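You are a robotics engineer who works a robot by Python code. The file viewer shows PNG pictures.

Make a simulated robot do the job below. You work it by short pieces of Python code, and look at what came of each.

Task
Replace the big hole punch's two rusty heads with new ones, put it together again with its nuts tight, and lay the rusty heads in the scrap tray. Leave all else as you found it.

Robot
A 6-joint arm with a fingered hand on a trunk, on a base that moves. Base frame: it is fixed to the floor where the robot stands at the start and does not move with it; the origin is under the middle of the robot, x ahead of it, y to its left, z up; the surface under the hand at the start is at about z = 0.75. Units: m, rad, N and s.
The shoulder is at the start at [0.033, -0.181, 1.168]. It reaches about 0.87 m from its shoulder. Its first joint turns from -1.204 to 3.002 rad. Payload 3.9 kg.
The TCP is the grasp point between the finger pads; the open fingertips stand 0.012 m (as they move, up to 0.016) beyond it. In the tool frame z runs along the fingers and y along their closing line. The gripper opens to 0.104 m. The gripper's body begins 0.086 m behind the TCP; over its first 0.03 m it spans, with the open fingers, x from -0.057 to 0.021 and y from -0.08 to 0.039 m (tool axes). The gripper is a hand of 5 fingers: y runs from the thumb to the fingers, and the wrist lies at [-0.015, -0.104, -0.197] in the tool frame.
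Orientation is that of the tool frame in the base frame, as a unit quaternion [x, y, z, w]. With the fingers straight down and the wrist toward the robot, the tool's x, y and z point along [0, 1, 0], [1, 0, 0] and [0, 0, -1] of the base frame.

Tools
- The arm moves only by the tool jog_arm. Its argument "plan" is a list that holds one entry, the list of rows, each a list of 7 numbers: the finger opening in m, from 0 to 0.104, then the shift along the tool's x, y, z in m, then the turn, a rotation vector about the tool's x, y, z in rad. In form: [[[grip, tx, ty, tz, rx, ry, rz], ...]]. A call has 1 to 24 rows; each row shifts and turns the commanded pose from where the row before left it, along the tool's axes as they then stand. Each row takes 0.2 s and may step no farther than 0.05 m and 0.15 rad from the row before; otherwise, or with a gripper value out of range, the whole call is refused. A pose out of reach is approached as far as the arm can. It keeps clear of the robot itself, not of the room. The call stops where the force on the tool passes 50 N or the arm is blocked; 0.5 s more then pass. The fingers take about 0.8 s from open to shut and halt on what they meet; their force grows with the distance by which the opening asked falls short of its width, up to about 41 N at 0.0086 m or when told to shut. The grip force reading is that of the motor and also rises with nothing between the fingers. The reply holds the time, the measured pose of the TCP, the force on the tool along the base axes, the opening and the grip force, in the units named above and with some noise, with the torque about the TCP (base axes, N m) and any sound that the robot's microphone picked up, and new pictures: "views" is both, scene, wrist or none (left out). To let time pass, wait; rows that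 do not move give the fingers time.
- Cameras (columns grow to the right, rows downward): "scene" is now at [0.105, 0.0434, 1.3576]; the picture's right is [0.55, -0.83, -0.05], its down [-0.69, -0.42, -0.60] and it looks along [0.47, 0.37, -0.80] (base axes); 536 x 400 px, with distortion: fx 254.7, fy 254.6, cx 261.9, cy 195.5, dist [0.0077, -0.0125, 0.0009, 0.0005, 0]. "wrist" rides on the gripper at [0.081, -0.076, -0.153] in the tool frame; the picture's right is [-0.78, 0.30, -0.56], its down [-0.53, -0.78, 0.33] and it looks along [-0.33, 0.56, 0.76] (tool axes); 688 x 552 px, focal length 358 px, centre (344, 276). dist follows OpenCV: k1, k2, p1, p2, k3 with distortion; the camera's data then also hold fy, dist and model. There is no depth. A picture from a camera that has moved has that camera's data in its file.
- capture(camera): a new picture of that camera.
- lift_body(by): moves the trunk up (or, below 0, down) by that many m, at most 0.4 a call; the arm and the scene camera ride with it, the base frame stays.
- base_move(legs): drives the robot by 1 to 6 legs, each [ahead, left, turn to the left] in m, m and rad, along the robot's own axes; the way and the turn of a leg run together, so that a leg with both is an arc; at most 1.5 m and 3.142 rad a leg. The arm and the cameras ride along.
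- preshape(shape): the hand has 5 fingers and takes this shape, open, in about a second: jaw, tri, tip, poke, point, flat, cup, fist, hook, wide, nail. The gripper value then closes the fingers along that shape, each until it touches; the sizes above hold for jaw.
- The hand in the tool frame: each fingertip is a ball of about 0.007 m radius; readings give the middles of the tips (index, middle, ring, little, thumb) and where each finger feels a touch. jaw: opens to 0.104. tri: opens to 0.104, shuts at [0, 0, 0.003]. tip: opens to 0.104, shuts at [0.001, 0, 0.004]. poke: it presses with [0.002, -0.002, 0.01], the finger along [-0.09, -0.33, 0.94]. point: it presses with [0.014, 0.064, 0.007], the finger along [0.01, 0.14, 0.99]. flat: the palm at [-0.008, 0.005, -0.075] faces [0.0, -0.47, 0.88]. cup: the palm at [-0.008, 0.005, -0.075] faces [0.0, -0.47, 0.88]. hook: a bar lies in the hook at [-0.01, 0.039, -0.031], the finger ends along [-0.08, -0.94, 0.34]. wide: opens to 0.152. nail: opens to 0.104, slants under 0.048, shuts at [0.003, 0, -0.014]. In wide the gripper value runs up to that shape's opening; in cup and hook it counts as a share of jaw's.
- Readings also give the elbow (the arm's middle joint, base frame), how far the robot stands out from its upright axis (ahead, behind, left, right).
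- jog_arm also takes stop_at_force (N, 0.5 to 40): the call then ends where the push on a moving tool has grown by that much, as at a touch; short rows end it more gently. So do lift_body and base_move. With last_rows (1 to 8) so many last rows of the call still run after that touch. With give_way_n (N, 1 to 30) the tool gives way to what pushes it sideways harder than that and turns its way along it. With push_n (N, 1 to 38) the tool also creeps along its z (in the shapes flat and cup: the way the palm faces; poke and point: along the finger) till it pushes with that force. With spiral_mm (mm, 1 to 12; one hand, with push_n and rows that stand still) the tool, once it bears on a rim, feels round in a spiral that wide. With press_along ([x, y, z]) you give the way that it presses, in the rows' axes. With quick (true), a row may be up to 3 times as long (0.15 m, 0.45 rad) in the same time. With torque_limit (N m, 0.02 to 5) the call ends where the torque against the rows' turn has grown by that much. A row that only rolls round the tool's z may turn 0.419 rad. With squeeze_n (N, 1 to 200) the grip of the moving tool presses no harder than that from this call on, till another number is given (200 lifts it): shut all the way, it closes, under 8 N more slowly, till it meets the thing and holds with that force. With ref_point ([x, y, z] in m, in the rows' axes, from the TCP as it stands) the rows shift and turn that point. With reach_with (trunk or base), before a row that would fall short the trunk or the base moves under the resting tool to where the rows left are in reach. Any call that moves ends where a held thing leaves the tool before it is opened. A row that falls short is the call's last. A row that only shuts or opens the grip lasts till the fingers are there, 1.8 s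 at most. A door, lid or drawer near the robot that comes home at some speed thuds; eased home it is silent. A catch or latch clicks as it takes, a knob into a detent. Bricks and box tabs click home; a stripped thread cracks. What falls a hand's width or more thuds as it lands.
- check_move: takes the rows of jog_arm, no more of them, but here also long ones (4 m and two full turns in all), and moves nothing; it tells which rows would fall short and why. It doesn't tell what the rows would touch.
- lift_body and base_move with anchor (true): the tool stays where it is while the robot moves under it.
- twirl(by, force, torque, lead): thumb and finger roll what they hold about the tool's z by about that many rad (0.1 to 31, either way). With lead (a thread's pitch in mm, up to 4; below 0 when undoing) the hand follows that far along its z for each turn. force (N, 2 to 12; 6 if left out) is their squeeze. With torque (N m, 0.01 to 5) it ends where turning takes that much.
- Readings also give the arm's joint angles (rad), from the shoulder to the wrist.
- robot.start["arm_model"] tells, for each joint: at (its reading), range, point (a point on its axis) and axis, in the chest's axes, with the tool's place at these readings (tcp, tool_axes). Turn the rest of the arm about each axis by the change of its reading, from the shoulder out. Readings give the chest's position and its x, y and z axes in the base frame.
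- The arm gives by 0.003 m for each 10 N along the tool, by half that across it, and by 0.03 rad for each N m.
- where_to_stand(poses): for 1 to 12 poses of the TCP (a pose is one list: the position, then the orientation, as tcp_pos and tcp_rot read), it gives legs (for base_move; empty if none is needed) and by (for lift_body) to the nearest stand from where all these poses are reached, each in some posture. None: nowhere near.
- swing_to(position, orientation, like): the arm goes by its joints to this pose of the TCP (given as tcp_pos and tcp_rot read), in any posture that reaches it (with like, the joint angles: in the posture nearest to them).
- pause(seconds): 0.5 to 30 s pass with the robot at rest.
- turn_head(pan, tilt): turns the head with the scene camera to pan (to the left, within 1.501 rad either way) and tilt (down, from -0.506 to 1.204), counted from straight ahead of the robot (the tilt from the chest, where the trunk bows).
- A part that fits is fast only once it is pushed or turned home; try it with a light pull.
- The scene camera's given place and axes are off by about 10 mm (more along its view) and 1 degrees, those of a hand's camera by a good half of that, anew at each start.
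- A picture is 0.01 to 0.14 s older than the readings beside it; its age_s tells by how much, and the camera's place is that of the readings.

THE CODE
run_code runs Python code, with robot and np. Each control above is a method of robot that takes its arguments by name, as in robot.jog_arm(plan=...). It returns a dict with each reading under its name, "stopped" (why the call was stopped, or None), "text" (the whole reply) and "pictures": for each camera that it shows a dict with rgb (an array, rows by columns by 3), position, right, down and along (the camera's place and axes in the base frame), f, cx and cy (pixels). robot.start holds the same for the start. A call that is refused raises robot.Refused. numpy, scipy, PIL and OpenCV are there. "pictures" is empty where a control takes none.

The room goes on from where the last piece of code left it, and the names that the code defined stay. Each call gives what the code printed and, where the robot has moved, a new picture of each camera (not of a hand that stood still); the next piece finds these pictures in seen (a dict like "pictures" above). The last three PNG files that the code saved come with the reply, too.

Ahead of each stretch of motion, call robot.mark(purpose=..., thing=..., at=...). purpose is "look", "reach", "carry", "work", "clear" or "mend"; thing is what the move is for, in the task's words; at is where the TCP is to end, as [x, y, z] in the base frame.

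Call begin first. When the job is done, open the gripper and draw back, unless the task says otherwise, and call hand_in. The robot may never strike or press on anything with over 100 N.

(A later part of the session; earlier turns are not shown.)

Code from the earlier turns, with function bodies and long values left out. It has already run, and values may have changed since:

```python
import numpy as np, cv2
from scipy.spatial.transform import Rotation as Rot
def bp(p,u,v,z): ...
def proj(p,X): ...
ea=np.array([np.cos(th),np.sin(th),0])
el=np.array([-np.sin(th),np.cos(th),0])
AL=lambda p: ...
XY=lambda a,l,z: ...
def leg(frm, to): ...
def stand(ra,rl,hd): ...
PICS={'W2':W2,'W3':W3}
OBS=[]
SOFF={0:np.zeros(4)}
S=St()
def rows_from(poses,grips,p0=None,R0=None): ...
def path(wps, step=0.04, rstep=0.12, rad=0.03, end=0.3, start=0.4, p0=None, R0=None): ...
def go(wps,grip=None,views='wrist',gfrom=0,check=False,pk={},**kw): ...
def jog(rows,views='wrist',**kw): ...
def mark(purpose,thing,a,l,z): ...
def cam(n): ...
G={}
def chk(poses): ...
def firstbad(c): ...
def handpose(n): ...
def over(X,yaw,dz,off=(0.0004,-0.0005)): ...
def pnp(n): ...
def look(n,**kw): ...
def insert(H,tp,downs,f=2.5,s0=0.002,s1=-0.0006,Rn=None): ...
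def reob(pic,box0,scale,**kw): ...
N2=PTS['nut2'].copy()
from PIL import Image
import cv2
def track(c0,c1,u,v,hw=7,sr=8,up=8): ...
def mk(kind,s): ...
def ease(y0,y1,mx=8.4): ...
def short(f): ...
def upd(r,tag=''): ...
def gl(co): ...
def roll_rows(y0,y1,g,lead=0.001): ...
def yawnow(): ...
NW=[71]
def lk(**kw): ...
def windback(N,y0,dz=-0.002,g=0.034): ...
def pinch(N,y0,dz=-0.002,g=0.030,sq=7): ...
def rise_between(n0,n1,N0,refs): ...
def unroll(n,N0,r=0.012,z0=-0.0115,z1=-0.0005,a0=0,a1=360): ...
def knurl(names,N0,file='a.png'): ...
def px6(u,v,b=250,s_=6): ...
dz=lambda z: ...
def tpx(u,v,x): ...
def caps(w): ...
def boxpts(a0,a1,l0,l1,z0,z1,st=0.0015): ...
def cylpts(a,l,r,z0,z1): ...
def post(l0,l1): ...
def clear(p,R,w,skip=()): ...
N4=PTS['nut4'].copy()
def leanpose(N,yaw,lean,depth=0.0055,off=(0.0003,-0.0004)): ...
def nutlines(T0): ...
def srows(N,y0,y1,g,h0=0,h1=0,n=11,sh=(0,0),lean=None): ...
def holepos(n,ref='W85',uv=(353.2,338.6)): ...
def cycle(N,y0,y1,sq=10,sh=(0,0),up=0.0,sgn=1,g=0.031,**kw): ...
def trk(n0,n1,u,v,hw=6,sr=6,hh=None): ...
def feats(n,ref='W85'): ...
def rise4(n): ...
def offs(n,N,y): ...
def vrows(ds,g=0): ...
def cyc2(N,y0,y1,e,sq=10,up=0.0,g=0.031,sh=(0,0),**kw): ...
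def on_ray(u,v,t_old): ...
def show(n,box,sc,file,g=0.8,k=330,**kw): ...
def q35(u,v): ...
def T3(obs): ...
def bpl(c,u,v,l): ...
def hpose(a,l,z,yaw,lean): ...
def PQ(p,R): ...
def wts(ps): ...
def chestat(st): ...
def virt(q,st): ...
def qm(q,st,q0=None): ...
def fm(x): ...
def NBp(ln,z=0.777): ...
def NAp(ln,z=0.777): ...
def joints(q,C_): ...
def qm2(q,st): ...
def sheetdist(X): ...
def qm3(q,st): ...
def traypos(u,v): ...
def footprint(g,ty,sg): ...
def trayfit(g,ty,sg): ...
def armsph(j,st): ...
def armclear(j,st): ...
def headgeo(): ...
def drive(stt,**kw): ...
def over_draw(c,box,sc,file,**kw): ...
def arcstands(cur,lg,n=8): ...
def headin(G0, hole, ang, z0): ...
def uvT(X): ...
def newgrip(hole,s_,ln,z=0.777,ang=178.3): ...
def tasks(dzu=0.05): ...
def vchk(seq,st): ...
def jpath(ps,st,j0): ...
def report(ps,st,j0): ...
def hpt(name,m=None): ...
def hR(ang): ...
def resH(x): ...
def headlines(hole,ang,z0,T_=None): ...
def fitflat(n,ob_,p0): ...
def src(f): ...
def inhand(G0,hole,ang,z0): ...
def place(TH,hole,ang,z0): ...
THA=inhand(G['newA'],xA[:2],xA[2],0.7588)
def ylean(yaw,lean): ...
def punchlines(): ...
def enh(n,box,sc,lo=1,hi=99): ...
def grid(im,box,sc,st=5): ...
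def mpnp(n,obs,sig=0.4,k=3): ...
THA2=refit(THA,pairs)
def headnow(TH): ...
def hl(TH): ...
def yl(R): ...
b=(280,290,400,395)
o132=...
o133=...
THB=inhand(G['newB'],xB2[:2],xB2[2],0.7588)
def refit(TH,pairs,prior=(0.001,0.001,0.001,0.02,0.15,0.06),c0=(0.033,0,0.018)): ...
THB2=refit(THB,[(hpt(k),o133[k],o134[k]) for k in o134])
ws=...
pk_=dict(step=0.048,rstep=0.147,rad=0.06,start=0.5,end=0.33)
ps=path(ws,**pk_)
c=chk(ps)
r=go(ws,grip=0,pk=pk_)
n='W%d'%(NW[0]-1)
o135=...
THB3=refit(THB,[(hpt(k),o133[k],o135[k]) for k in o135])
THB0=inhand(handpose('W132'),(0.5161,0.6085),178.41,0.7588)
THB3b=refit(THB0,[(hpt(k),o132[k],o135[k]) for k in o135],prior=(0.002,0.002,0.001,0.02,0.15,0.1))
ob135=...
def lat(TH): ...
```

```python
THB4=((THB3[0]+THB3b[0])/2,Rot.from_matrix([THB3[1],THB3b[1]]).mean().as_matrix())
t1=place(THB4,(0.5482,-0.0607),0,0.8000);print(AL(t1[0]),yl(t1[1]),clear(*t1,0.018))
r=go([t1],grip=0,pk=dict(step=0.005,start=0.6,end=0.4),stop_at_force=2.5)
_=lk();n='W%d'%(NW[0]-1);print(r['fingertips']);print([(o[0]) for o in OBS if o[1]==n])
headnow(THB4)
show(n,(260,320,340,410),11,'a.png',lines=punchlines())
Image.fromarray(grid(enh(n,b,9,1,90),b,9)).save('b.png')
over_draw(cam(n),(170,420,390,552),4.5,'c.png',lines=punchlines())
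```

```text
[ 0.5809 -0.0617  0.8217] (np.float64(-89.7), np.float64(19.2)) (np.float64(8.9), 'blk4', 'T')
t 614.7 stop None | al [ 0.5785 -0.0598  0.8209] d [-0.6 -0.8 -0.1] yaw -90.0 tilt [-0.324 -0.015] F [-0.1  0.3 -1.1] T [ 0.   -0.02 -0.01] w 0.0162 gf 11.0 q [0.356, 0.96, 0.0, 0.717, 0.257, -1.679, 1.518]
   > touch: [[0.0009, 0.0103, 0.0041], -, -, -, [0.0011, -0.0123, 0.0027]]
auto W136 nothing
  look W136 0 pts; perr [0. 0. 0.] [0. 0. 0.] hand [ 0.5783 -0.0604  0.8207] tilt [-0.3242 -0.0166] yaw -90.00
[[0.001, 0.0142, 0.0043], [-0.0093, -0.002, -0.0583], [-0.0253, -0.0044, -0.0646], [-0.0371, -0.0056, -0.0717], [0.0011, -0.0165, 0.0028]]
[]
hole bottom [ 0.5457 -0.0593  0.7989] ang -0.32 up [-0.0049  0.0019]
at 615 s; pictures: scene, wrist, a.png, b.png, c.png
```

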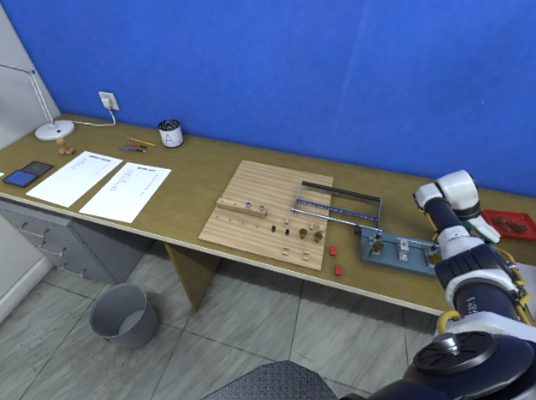

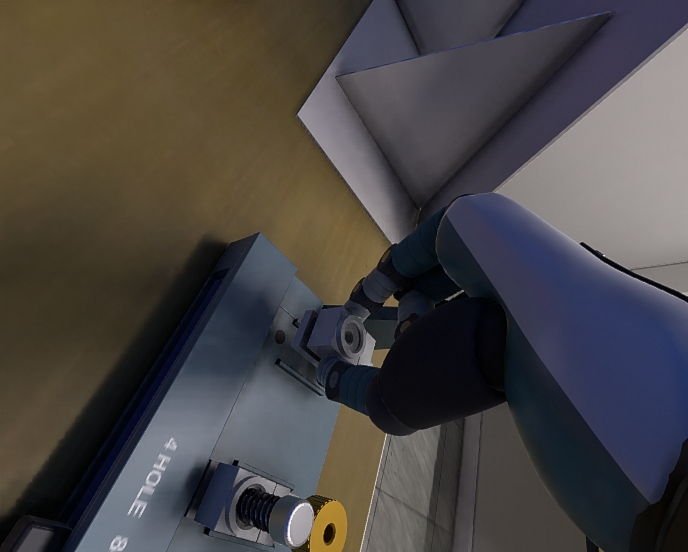

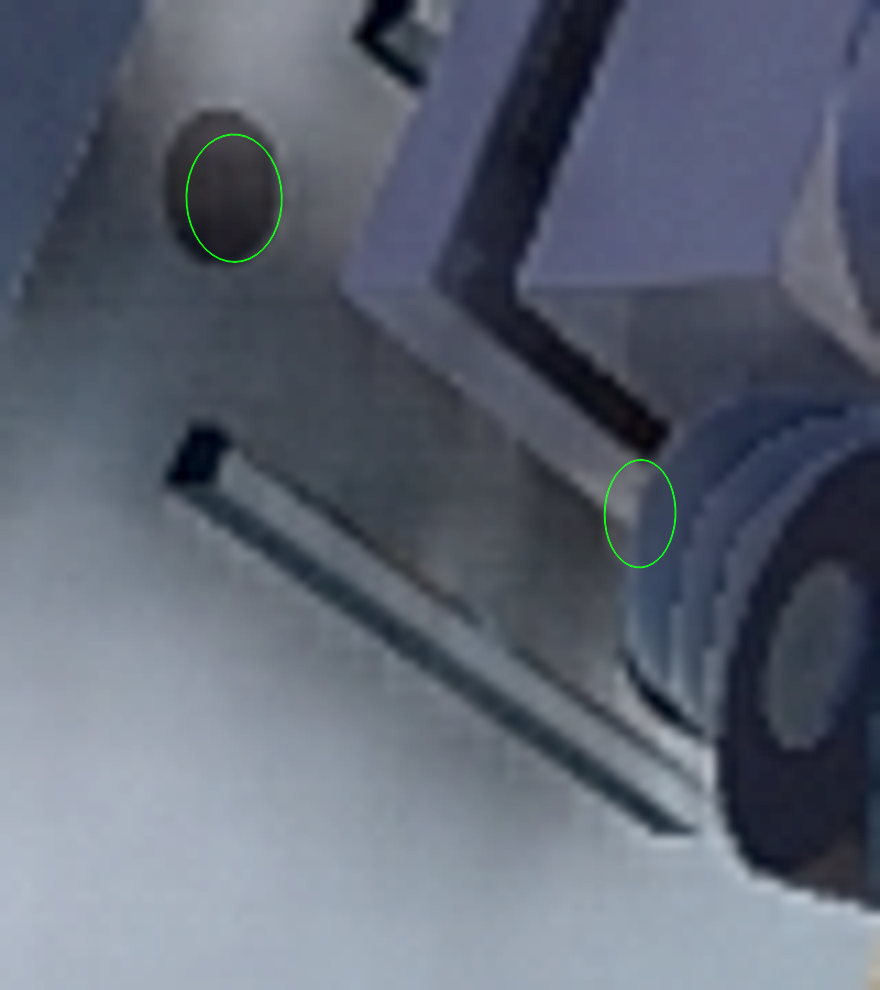

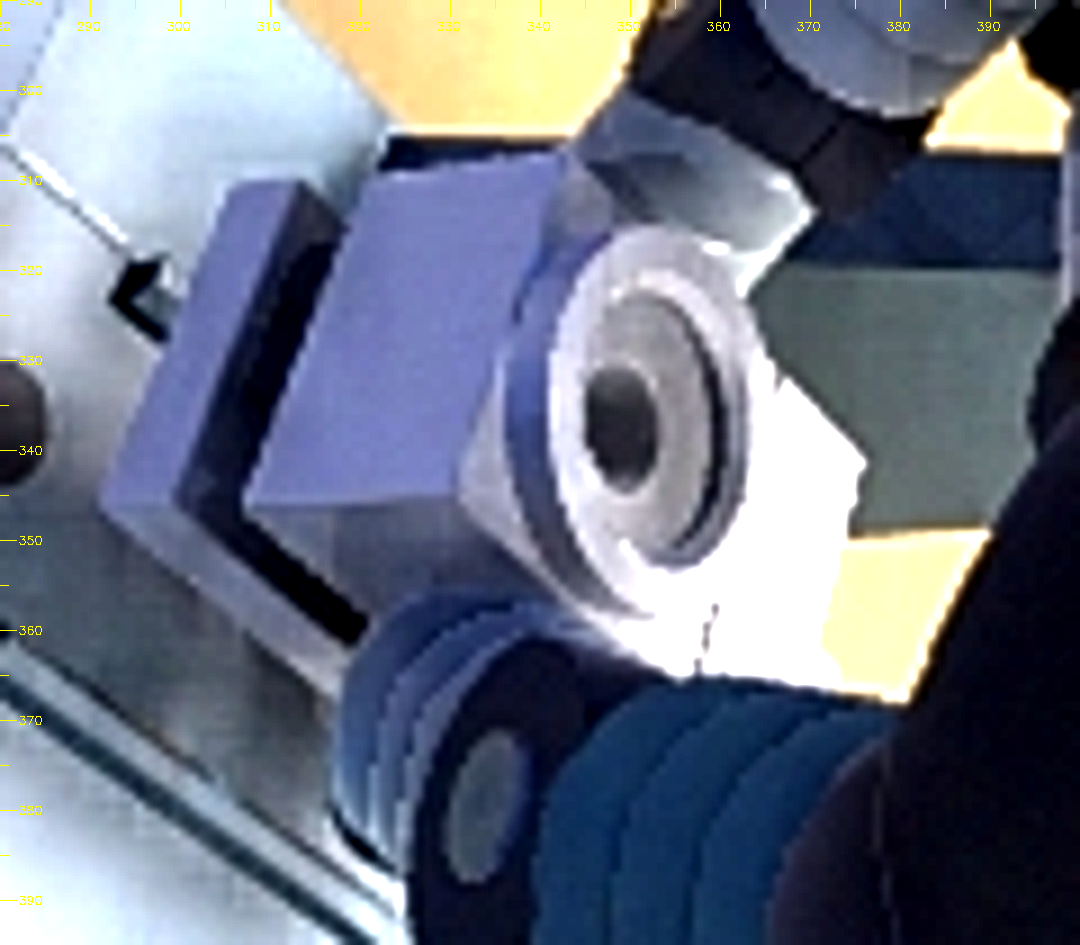

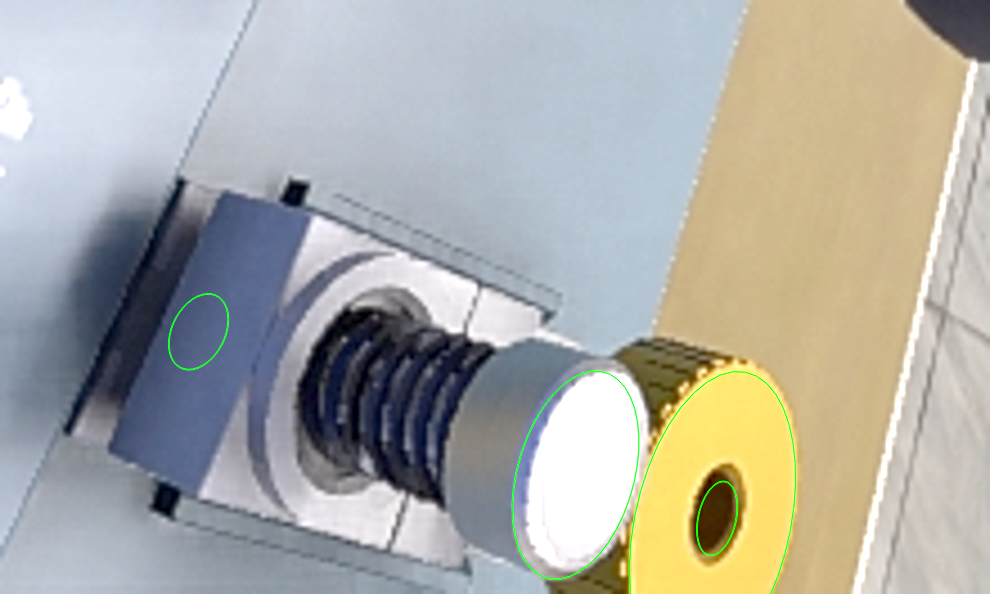

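```python
c5=cam('W135')
LM4={'die':bp(c5,272.8,349.0,0.775),'railA':bp(c5,268.3,374.7,0.775),'railB':bp(c5,317.1,402.6,0.7775),'railC':bp(c5,284.1,334.8,0.775),'nut3':bp(c5,150+765/4.5,420+522/4.5,0.816),'pin3':bp(c5,150+619/4.5,420+494/4.5,0.829)}
print({k:AL(v) for k,v in LM4.items()})
o136={'die':(280.2,337.0),'railA':(275.2,363.8),'railB':(323.4,395.6),'railC':(292.4,323.3),'nut3':(170+718/4.5,420+515/4.5),'pin3':(170+586/4.5,420+468/4.5)}
S.p,S.R=mpnp('W136',[(LM4[k],o136[k]) for k in o136],k=1.5)
_=headnow(THB4)
```

```text
{'die': array([ 0.5843, -0.0607,  0.775 ]), 'railA': array([ 0.5803, -0.046 ,  0.775 ]), 'railB': array([ 0.5376, -0.0458,  0.7775]), 'railC': array([ 0.5804, -0.0725,  0.775 ]), 'nut3': array([0.5477, 0.0195, 0.816 ]), 'pin3': array([0.5829, 0.0194, 0.829 ])}
res [[0.3, 0.0], [0.1, -0.2], [0.2, 0.5], [-0.2, -0.1], [-0.1, -0.1], [-0.2, 0.1]] hand [ 0.5784 -0.0601  0.8208] yaw -90.04 tilt [-0.3248 -0.0176]
hole bottom [ 0.5458 -0.059   0.799 ] ang -0.36 up [-0.0043  0.0033]
at 615 s; pictures: none, as the robot has not moved
```

```python
Rn=S.R.copy();d=XY(0.0018,-0.0013,-0.0008)
r=jog(rows_from([(S.p+d/2,Rn),(S.p+d,Rn)],[0,0]),stop_at_force=2.5)
_=lk();n='W%d'%(NW[0]-1)
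def lmtrack(n0,n1,LM,hw=7,sr=5,minq=0.8):
    c0,c1=cam(n0),cam(n1);out={}
    for k,X in LM.items():
        u0=proj(c0,X)[0];u1=proj(c1,X)[0]
        if not(hw+sr+1<u1[0]<688-hw-sr-1 and hw+sr+1<u1[1]<552-hw-sr-1): continue
        g0=cv2.resize(mk('gray',0.5)(c0),None,fx=8,fy=8,interpolation=cv2.INTER_CUBIC);g1=cv2.resize(mk('gray',0.5)(c1),None,fx=8,fy=8,interpolation=cv2.INTER_CUBIC)
        P_=[X,X+0.003*ea,X+0.003*el]
        A0=np.float32([proj(c0,q)[0]*8-.5 for q in P_]);A1=np.float32([proj(c1,q)[0]*8-.5 for q in P_])
        g0w=cv2.warpAffine(g0,cv2.getAffineTransform(A0,A1),g0.shape[::-1],flags=cv2.INTER_CUBIC)
        U,V=np.round(u1*8).astype(int)
        m=cv2.matchTemplate(g1[V-(hw+sr)*8:V+(hw+sr)*8,U-(hw+sr)*8:U+(hw+sr)*8],g0w[V-hw*8:V+hw*8,U-hw*8:U+hw*8],cv2.TM_CCOEFF_NORMED);_,mx,_,l=cv2.minMaxLoc(m)
        if mx>minq: out[k]=u1+np.array(l)/8-sr
        print(k,np.round(np.array(l)/8-sr,1),round(mx,2),end=' | ')
    print();return out
o=lmtrack('W136',n,LM4)
S.p,S.R=mpnp(n,[(LM4[k],o[k]) for k in o],k=1.5)
_=headnow(THB4)
print([trk('W136',n,*uv,hw=5,sr=3).round(2) for uv in [(349,337.6),(307,346),(376,341),(313,311)]])
```

```text
t 615.4 stop None | al [ 0.5806 -0.0611  0.8202] d [-1.   0.2 -0.2] yaw -90.0 tilt [-0.326 -0.015] F [-0.   0.2 -0.8] T [-0.   -0.02  0.01] w 0.0162 gf 11.5 q [0.393, 0.951, 0.0, 0.672, 0.227, -1.66, 1.499]
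   > touch: [[0.0006, 0.0094, 0.0039], -, -, -, [0.0015, -0.0114, 0.0036]]
auto W137 nothing
  look W137 0 pts; perr [0. 0. 0.] [0. 0. 0.] hand [ 0.5803 -0.0615  0.8199] tilt [-0.3256 -0.0159] yaw -89.98
die [ 0.1 -0.1] 0.96 | railA [0. 0.] 0.99 | railB [-1.5 -1.6] 0.9 | railC [-0.1 -0.1] 0.92 | pin3 [-0.2  1.2] 0.95 | 
res [[-0.3, 0.0], [-0.2, -0.0], [1.4, 1.7], [0.0, -0.0], [0.0, -0.2]] hand [ 0.5799 -0.0618  0.8195] yaw -90.01 tilt [-0.3266 -0.0147]
hole bottom [ 0.5472 -0.0606  0.7977] ang -0.33 up [-0.0023  0.    ]
[array([0. , 0.1, 1. ]), array([0., 0., 1.]), array([0., 0., 1.]), array([-0.3 ,  0.1 ,  0.95])]
at 615 s; pictures: scene, wrist
```

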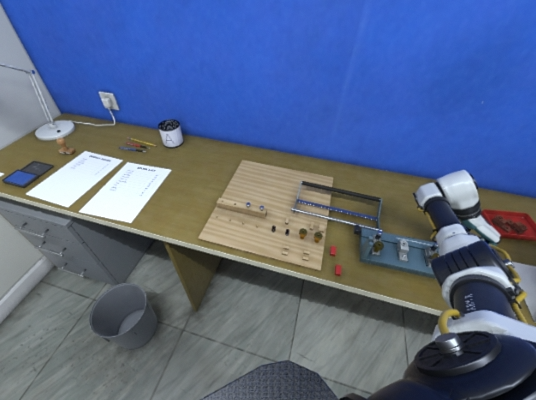

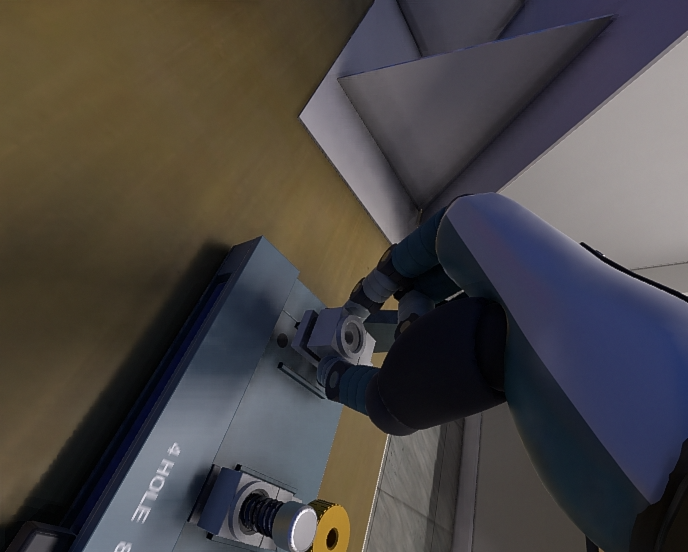

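```python
Rn=S.R.copy()
p1=S.p+XY(0.0005,0,-0.001)
print(chk([(p1,Rn),(p1+dz(-0.025),Rn)])['text'][:200])
ps=[(p1,Rn)]+[(p1+dz(-k),Rn) for k in (0.002,0.0045,0.007,0.009)]
r=jog(rows_from(ps,[0]*len(ps)),stop_at_force=1.8)
_=lk();n='W%d'%(NW[0]-1)
o=lmtrack('W137',n,{k:LM4[k] for k in LM4 if k!='railB'})
if len(o)>=2: S.p,S.R=mpnp(n,[(LM4[k],o[k]) for k in o],k=1.5)
_=headnow(THB4)
print([trk('W136',n,*uv,hw=5,sr=4).round(2) for uv in [(349,337.6),(307,346),(376,341),(313,311)]])
Image.fromarray(grid(enh(n,b,9,1,90),b,9)).save('b.png')
```

```text
every row is in reach
fingertips at the last pose, as now bent (base frame): [[0.581, 0.067, 0.79], [0.588, 0.086, 0.851], [0.575, 0.085, 0.863], [0.565, 0.084, 0.873], [0.575, 0.098, 0.79]]
t 616.8 stop None | al [ 0.581  -0.0616  0.8099] d [-0.9 -0.3 -1.4] yaw -90.0 tilt [-0.326 -0.015] F [ 0.4 -1.  -0.8] T [-0.03  0.01  0.01] w 0.0162 gf 11.4 q [0.445, 0.925, 0.0, 0.59, 0.176, -1.611, 1.485]
   > touch: [[0.0009, 0.0098, 0.0045], -, -, -, [0.0012, -0.0117, 0.0035]]
auto W138 nothing
  look W138 0 pts; perr [0. 0. 0.] [0. 0. 0.] hand [ 0.5806 -0.0618  0.809 ] tilt [-0.3259 -0.0164] yaw -89.99
die [-5. -5.] 0.46 | railA [ 0.1 -0.2] 0.97 | railC [ 0.9 -3.4] 0.65 | 
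hole bottom [ 0.5479 -0.0607  0.7873] ang -0.31 up [-0.0031  0.0016]
[array([0.  , 0.1 , 0.99]), array([0.1 , 0.6 , 0.99]), array([ 0.3, -0.4,  1. ]), array([-0.8 ,  0.3 ,  0.92])]
at 617 s; pictures: scene, wrist, b.png
```

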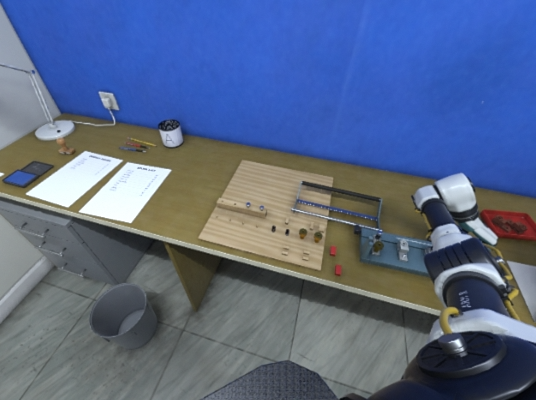

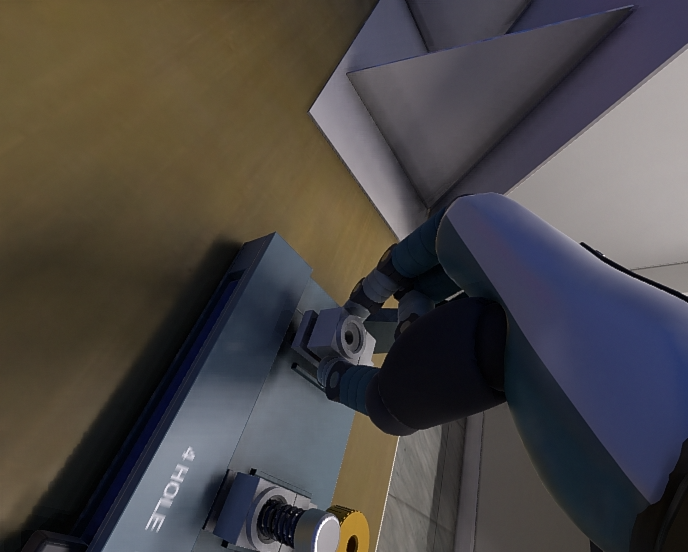

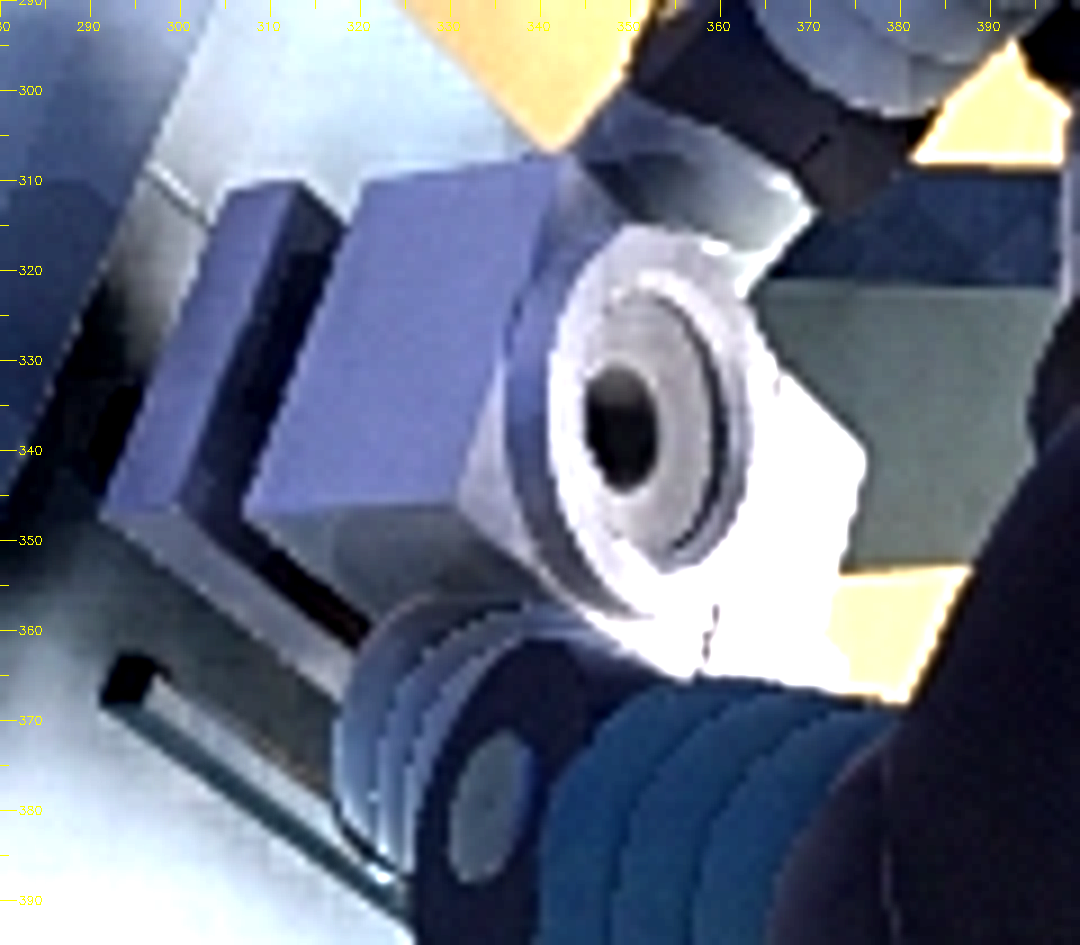

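```python
Rn=S.R.copy()
p1=S.p+XY(0,-0.0002,-0.003)
ps=[(p1,Rn)]+[(p1+dz(-k),Rn) for k in (0.0035,0.0065,0.008,0.009,0.010,0.011,0.0117)]
r=jog(rows_from(ps,[0]*len(ps)),stop_at_force=3)
_=lk();n='W%d'%(NW[0]-1)
_=headnow(THB4)
print([trk('W136',n,*uv,hw=5,sr=4).round(2) for uv in [(349,337.6),(307,346),(376,341),(313,311)]])
Image.fromarray(grid(enh(n,b,9,1,90),b,9)).save('b.png')
```

```text
t 618.7 stop None | al [ 0.5816 -0.0627  0.7971] d [-0.9  0.9 -2.2] yaw -90.1 tilt [-0.325 -0.014] F [-2.5  0.2  1. ] T [-0.06  0.01  0.02] w 0.0159 gf 10.9 q [0.565, 0.887, 0.0, 0.41, 0.077, -1.508, 1.461]
   > touch: [[0.0015, 0.0097, 0.0036], -, -, -, [0.0009, -0.0124, 0.0031]]
auto W139 nothing
  look W139 0 pts; perr [0. 0. 0.] [0. 0. 0.] hand [ 0.5812 -0.0625  0.7959] tilt [-0.3254 -0.0156] yaw -90.07
hole bottom [ 0.5486 -0.0613  0.7741] ang -0.39 up [-0.0037  0.0013]
[array([0.5 , 0.9 , 0.98]), array([1.1 , 1.1 , 0.91]), array([1.1, 0. , 1. ]), array([-4.  , -1.7 ,  0.87])]
at 619 s; pictures: scene, wrist, b.png
```

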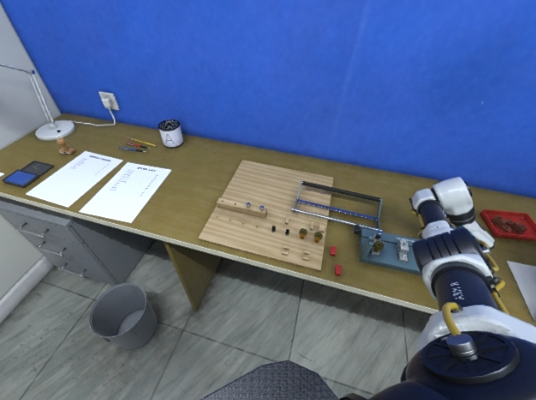

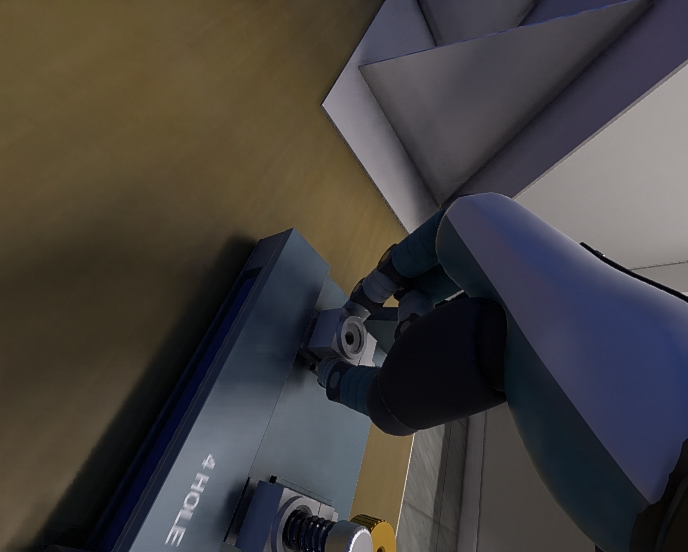

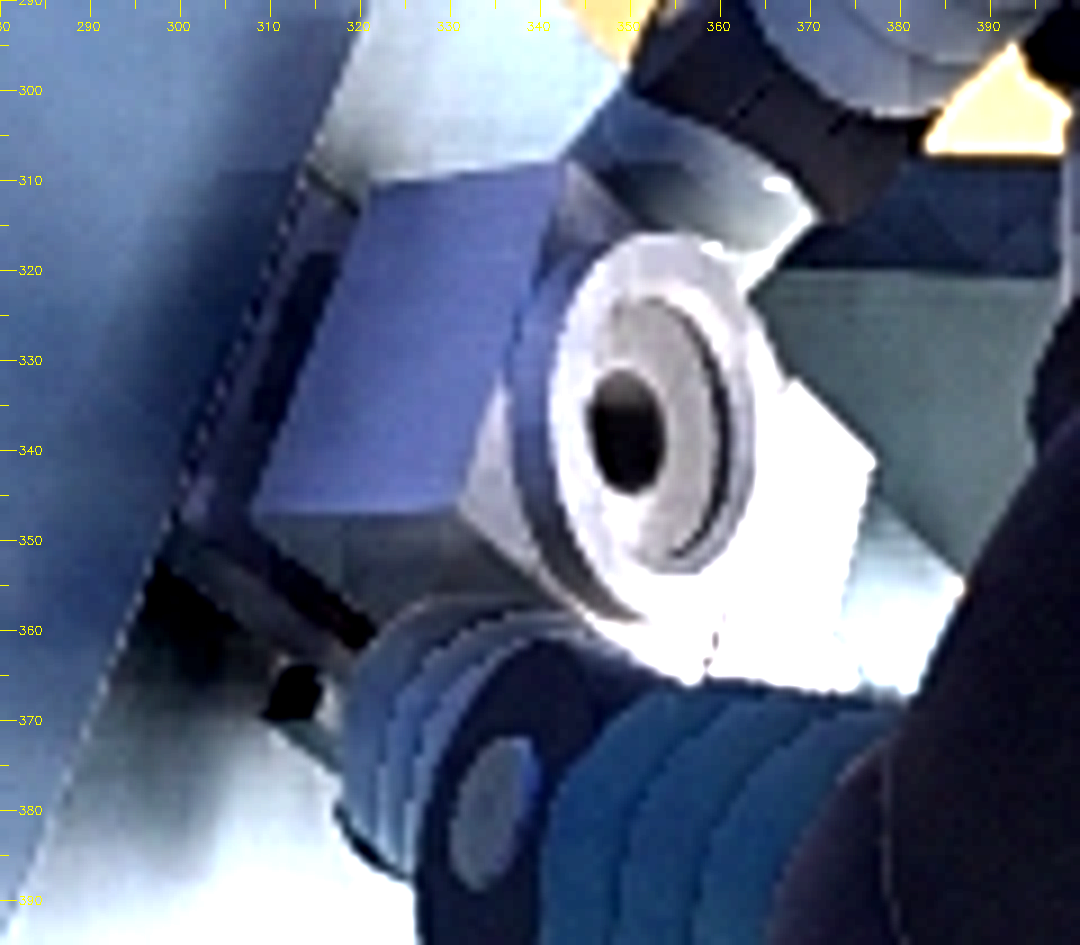

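```python
G['newB_seat']=(S.p.copy(),S.R.copy())
mark('clear','second new head',0.598,-0.05,0.858)
Rn=S.R.copy()
ps=path([(S.p+XY(0.002,0.001,0.035),Rn),(S.p+XY(0.015,0.010,0.062),Rn)],step=0.025,rad=0.015,start=0.3,end=0.5)
print([clear(p,R,0.031,skip=('blk4',)) for p,R in [(S.p,Rn)]+ps])
print(chk(ps)['text'][:100])
rows=[[0.031,0,0,0,0,0,0]]+rows_from(ps,[0.031]*len(ps))
r=jog(rows)
_=lk();n='W%d'%(NW[0]-1)
u=proj(cam(n),XY(0.57,-0.0607,0.79))[0];b=(int(u[0])-70,int(u[1])-60,int(u[0])+70,int(u[1])+60)
over_draw(cam(n),b,7,'c.png',lines=headlines((0.548,-0.0607),0,0.7745))
show(n,b,7,'b.png')
```

```text
[(np.float64(8.8), 'postR', 'L'), (np.float64(9.7), 'postR', 'R'), (np.float64(15.6), 'postR', 'R'), (np.float64(25.5), 'postR', 'I'), (np.float64(35.8), 'postR', 'I'), (np.float64(41.5), 'postR', 'I')]
every row is in reach
fingertips at the last pose, as now bent (base frame): [[0.594, 0.08, 0.853], 
t 621.0 stop None | al [ 0.596  -0.0524  0.8586] d [-0.7  1.1 -1.1] yaw -90.0 tilt [-0.325 -0.015] F [-0.3 -0.8  0.3] T [ 0.    0.   -0.01] w 0.0305 gf 0.1 q [0.492, 0.965, 0.0, 0.67, 0.166, -1.726, 1.45]
auto W140 nothing
  look W140 0 pts; perr [0. 0. 0.] [0. 0. 0.] hand [ 0.5955 -0.0523  0.8578] tilt [-0.3255 -0.0164] yaw -89.99
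at 621 s; pictures: scene, wrist, c.png, b.png
```

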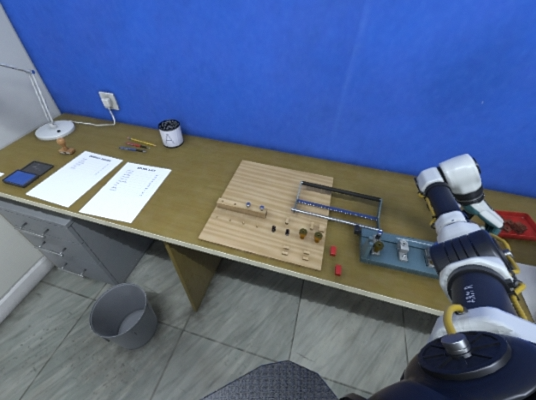

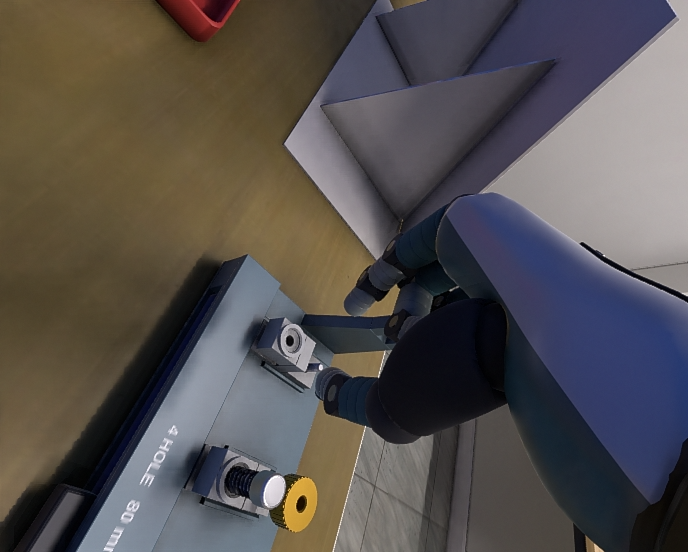

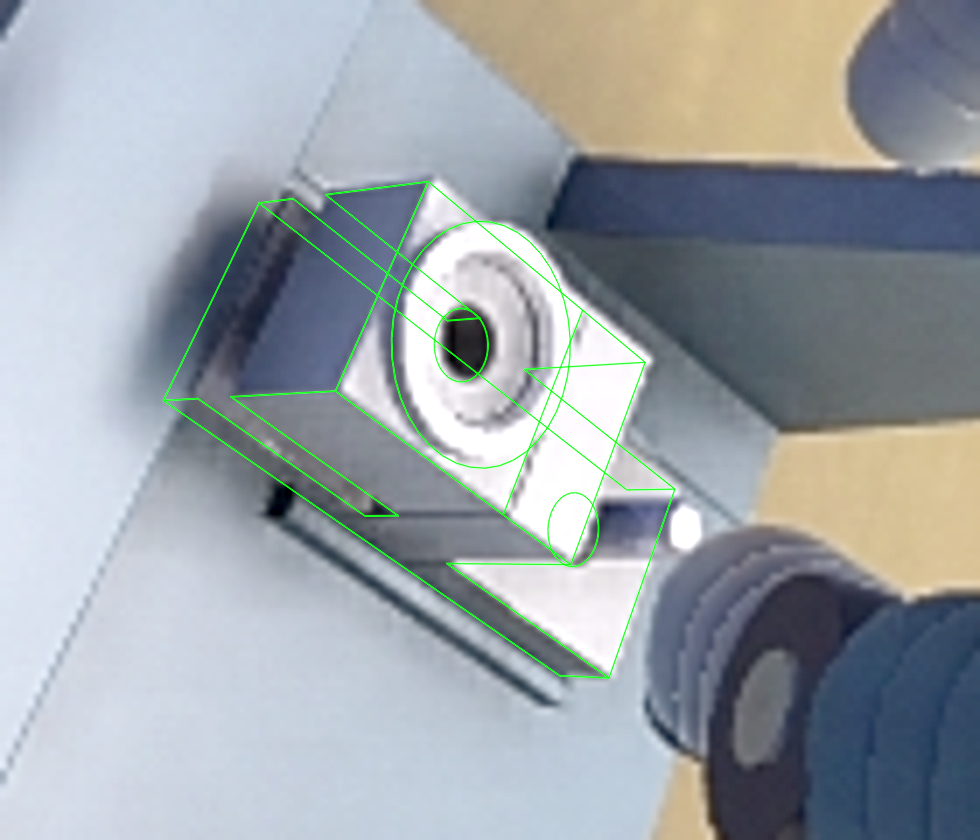

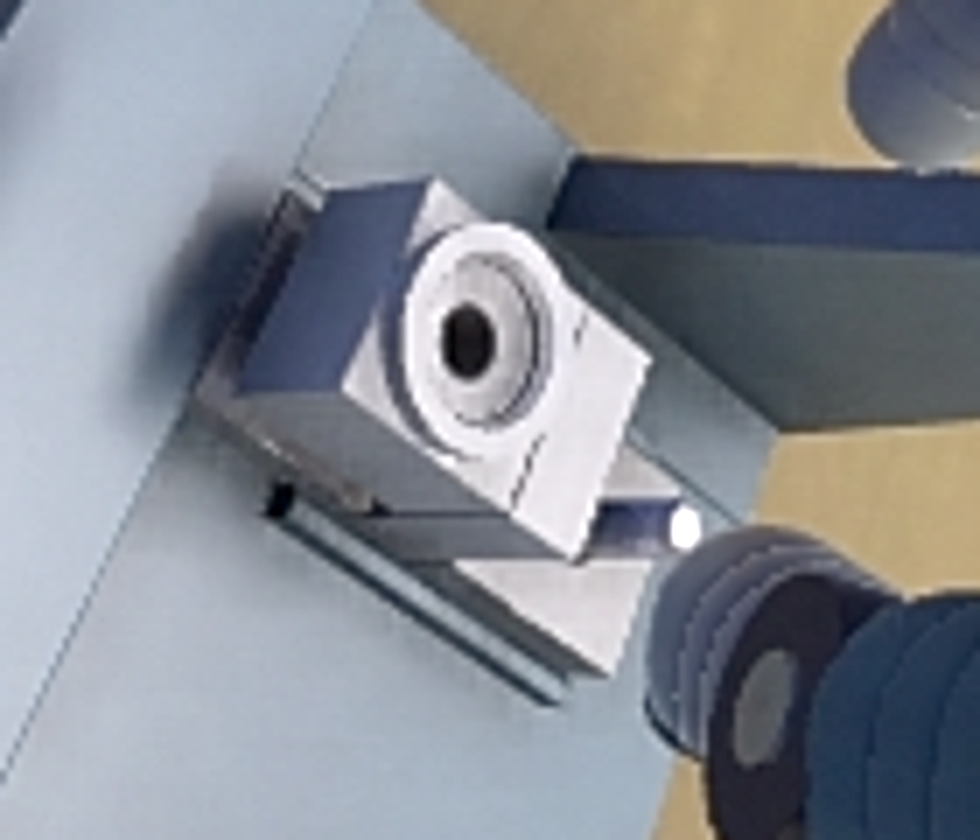

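```python
for k in PICS:
    if k.startswith('W') and k[1:].isdigit() and 20<=int(k[1:])<=108:
        p_,R_=handpose(k);rr=PICS[k].get('r',{})
        print(k,AL(p_),yl(R_),rr.get('grip_width'),rr.get('grip_force'),rr.get('force'),rr.get('ft_torque'),rr.get('stopped'))
print(AL(N2),AL(N4))
for k in ['nut2','nut4','nut2_park','nut4_park']: print(k,AL(G[k][0]),yl(G[k][1]))
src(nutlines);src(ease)
```

```text
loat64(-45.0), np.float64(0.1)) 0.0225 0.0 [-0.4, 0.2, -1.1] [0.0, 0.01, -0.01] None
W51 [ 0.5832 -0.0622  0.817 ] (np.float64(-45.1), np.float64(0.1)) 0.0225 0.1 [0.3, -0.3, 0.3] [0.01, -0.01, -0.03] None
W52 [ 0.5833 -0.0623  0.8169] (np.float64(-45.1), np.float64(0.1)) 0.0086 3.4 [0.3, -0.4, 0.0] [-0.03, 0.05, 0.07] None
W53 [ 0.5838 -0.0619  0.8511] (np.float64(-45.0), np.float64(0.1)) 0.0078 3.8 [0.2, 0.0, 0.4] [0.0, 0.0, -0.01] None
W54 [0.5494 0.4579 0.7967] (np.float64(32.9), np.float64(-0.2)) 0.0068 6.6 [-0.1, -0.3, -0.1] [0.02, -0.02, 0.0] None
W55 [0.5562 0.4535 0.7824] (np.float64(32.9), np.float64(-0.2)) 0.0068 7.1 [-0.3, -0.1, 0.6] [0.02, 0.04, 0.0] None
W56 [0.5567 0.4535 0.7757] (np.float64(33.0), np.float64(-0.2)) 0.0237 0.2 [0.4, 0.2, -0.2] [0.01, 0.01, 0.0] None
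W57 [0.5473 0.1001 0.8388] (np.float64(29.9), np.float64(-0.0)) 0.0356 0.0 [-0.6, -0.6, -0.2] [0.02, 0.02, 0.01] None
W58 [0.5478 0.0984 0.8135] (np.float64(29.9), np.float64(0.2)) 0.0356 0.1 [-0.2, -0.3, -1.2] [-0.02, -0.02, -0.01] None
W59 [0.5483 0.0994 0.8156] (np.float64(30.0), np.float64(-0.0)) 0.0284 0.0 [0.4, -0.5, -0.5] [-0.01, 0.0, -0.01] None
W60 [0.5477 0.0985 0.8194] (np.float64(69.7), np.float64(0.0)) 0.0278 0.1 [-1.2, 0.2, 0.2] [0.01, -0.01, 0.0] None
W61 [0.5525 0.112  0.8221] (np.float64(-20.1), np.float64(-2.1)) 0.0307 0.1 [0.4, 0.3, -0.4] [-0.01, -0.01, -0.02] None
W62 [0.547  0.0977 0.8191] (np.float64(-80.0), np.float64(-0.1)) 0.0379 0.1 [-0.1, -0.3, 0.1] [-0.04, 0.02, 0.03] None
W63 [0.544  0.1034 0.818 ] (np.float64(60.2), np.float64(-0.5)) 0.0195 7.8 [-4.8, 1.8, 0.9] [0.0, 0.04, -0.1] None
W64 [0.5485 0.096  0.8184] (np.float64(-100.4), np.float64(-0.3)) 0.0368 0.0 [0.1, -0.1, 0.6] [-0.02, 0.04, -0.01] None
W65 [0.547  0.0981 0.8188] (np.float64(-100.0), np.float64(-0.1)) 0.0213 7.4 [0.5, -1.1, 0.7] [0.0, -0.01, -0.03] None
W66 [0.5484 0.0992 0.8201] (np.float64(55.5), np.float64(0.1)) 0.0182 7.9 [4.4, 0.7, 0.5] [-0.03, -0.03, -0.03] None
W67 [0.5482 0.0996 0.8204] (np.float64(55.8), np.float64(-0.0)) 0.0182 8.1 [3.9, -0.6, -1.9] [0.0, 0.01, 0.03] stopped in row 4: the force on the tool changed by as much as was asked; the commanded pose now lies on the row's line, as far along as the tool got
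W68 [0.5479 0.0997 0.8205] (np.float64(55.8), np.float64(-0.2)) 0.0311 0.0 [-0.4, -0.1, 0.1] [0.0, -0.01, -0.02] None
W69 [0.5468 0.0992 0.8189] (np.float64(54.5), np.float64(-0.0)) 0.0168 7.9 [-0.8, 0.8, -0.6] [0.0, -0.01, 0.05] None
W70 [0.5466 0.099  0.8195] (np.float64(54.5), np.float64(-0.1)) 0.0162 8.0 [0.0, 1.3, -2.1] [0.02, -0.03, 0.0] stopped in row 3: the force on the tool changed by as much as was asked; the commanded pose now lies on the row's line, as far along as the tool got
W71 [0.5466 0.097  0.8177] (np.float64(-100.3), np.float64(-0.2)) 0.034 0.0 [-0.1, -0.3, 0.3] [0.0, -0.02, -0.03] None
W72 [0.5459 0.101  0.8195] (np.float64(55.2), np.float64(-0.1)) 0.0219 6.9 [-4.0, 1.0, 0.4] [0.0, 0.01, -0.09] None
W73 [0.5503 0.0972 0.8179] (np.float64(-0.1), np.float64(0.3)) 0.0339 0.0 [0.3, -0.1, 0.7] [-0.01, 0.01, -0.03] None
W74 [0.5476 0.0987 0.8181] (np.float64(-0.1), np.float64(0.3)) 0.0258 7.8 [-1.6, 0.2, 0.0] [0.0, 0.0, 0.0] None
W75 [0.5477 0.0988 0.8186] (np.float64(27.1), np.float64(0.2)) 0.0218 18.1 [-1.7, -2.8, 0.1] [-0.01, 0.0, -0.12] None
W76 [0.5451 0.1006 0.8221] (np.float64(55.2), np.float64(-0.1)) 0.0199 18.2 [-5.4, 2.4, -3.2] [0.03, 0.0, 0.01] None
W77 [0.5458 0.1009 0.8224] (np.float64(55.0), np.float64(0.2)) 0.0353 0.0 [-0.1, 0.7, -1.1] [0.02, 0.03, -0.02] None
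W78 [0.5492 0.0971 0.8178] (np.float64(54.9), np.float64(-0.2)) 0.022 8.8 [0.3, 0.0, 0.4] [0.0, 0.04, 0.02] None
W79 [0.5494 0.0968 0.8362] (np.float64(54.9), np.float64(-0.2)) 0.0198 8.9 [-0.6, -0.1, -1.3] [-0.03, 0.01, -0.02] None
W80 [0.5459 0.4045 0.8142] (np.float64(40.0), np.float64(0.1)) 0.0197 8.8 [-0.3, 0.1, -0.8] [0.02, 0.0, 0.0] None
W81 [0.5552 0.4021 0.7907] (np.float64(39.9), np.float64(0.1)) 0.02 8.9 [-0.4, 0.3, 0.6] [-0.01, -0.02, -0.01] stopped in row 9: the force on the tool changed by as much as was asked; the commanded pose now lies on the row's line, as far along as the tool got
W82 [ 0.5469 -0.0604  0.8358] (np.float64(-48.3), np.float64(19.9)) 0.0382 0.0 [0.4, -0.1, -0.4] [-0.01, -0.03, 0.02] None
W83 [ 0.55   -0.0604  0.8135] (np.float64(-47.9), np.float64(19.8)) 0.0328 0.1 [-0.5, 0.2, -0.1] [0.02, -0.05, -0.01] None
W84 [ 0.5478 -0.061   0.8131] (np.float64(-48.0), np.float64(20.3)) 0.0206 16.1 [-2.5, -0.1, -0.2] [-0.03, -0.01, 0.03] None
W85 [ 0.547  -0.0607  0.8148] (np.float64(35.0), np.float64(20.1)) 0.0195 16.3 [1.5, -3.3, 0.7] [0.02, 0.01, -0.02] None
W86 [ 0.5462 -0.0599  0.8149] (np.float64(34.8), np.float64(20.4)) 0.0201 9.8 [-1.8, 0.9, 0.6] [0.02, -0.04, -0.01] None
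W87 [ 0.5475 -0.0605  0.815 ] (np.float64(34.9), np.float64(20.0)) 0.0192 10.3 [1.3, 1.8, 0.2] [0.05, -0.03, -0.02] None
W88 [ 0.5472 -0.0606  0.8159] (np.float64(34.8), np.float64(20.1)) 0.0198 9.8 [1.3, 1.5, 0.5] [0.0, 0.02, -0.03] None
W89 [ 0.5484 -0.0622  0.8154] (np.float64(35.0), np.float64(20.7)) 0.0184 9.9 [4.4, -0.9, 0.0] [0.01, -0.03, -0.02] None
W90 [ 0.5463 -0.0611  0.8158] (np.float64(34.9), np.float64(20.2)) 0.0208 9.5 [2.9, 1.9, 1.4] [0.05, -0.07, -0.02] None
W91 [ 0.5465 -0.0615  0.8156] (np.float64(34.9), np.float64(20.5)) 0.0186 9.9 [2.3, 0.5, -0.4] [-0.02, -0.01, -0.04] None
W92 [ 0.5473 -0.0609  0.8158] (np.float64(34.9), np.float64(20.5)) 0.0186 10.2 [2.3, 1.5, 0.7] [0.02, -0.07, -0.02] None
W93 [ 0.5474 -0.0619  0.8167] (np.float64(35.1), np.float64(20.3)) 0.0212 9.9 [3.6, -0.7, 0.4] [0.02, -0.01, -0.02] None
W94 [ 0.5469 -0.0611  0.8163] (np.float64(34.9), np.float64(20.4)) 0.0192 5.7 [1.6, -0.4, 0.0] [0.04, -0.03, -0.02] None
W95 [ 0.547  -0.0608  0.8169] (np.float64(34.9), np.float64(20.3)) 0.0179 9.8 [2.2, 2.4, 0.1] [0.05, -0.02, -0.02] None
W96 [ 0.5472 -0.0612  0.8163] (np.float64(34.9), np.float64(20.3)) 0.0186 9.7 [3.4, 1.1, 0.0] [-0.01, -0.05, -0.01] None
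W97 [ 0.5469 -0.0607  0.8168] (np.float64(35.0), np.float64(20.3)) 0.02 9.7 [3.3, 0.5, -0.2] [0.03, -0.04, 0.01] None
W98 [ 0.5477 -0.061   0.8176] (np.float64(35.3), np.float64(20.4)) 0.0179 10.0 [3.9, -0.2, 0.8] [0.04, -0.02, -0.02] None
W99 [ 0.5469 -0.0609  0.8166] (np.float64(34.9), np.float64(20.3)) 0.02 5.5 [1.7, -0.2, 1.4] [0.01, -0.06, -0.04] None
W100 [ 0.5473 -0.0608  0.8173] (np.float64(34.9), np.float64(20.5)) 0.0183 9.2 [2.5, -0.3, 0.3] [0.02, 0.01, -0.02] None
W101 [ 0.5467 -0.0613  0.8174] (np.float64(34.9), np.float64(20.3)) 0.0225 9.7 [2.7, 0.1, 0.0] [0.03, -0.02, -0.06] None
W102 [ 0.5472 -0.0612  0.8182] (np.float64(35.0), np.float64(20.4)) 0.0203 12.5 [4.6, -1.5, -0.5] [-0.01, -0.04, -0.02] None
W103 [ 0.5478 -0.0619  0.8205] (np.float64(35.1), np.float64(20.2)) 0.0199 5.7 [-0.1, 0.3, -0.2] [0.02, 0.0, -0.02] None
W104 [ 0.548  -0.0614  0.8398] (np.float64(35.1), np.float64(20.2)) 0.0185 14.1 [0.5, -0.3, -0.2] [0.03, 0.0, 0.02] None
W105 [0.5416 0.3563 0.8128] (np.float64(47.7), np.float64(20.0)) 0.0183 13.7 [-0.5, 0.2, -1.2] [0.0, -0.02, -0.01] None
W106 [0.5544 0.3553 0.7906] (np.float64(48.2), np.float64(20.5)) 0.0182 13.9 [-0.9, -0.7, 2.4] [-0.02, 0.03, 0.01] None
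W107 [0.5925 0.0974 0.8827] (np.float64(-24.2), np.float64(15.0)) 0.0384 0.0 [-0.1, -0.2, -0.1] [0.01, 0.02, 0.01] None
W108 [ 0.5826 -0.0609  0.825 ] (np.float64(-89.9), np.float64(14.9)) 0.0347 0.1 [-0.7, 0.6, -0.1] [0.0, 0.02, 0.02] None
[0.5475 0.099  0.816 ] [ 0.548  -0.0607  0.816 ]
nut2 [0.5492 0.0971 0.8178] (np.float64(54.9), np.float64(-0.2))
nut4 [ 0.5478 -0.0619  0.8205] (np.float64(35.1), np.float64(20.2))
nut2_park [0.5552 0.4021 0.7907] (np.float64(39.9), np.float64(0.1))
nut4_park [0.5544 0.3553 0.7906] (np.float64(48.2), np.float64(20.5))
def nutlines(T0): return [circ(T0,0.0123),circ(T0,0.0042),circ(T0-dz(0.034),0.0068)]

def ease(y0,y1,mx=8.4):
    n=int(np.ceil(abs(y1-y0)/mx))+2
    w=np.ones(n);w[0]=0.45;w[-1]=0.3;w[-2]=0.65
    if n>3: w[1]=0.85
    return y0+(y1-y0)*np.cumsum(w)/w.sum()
at 621 s; pictures: none, as the robot has not moved
```

```python
P7=XY(0.5531,0.4043,0.7925);P8=XY(0.5518,0.3553,0.7925)
hv=over(P7,40,0.045)
ws=[(XY(0.645,0.05,0.878),ylean(-64,15)),(XY(0.65,0.23,0.878),ylean(-22,8)),(XY(0.585,0.375,0.865),ylean(26,1)),hv]
pk_=dict(step=0.046,rstep=0.14,rad=0.06,start=0.5,end=0.33)
ps=path(ws,**pk_);print(len(ps))
print(chk(ps)['text'][:200])
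for p,R in ps: print(AL(p),yl(R),clear(p,R,0.036)[0])
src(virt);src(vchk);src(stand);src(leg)
print(S.r['robot x, y, heading'],stand(-0.01,0.48,12),leg(S.r['robot x, y, heading'],stand(-0.01,0.48,12)),SOFF)
```

```text
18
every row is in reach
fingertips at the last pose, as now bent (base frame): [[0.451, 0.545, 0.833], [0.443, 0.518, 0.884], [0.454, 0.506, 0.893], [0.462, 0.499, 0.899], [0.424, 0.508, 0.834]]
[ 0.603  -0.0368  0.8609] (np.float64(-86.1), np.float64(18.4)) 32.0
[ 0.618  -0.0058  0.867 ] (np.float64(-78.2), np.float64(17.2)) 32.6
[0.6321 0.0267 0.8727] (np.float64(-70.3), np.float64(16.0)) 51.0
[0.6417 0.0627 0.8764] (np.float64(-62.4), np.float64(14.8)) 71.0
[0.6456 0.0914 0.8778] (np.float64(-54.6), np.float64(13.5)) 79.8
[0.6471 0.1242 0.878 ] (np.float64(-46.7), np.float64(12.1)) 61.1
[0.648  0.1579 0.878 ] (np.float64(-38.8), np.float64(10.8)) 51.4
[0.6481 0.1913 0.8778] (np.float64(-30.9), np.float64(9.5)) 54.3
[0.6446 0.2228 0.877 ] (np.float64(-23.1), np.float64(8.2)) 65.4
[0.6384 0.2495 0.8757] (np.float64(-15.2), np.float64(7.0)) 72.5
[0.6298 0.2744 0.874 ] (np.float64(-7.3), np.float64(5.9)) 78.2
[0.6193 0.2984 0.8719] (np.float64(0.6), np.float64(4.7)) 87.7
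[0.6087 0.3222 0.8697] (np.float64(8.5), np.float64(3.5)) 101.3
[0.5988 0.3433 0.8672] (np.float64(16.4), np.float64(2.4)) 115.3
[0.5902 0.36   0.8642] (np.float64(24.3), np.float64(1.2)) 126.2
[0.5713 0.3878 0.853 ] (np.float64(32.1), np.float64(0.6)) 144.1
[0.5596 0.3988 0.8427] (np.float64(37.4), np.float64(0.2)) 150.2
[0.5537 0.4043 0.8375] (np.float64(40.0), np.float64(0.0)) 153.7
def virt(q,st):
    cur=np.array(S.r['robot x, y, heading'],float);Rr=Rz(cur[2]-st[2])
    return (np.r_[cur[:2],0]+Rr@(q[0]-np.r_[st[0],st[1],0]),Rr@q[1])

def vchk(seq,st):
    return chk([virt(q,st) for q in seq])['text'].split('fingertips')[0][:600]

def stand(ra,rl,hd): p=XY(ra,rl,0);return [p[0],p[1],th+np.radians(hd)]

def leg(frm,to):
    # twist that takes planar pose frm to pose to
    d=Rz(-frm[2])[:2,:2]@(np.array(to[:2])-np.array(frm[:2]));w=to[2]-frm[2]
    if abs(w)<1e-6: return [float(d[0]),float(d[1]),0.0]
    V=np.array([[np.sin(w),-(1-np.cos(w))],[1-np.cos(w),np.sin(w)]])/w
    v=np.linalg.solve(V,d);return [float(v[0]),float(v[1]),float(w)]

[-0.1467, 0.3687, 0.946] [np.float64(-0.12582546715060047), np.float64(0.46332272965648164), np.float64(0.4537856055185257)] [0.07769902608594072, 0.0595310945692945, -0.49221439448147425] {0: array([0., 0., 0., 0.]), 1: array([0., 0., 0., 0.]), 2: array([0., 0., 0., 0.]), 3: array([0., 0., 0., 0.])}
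at 621 s; pictures: scene, wrist
```

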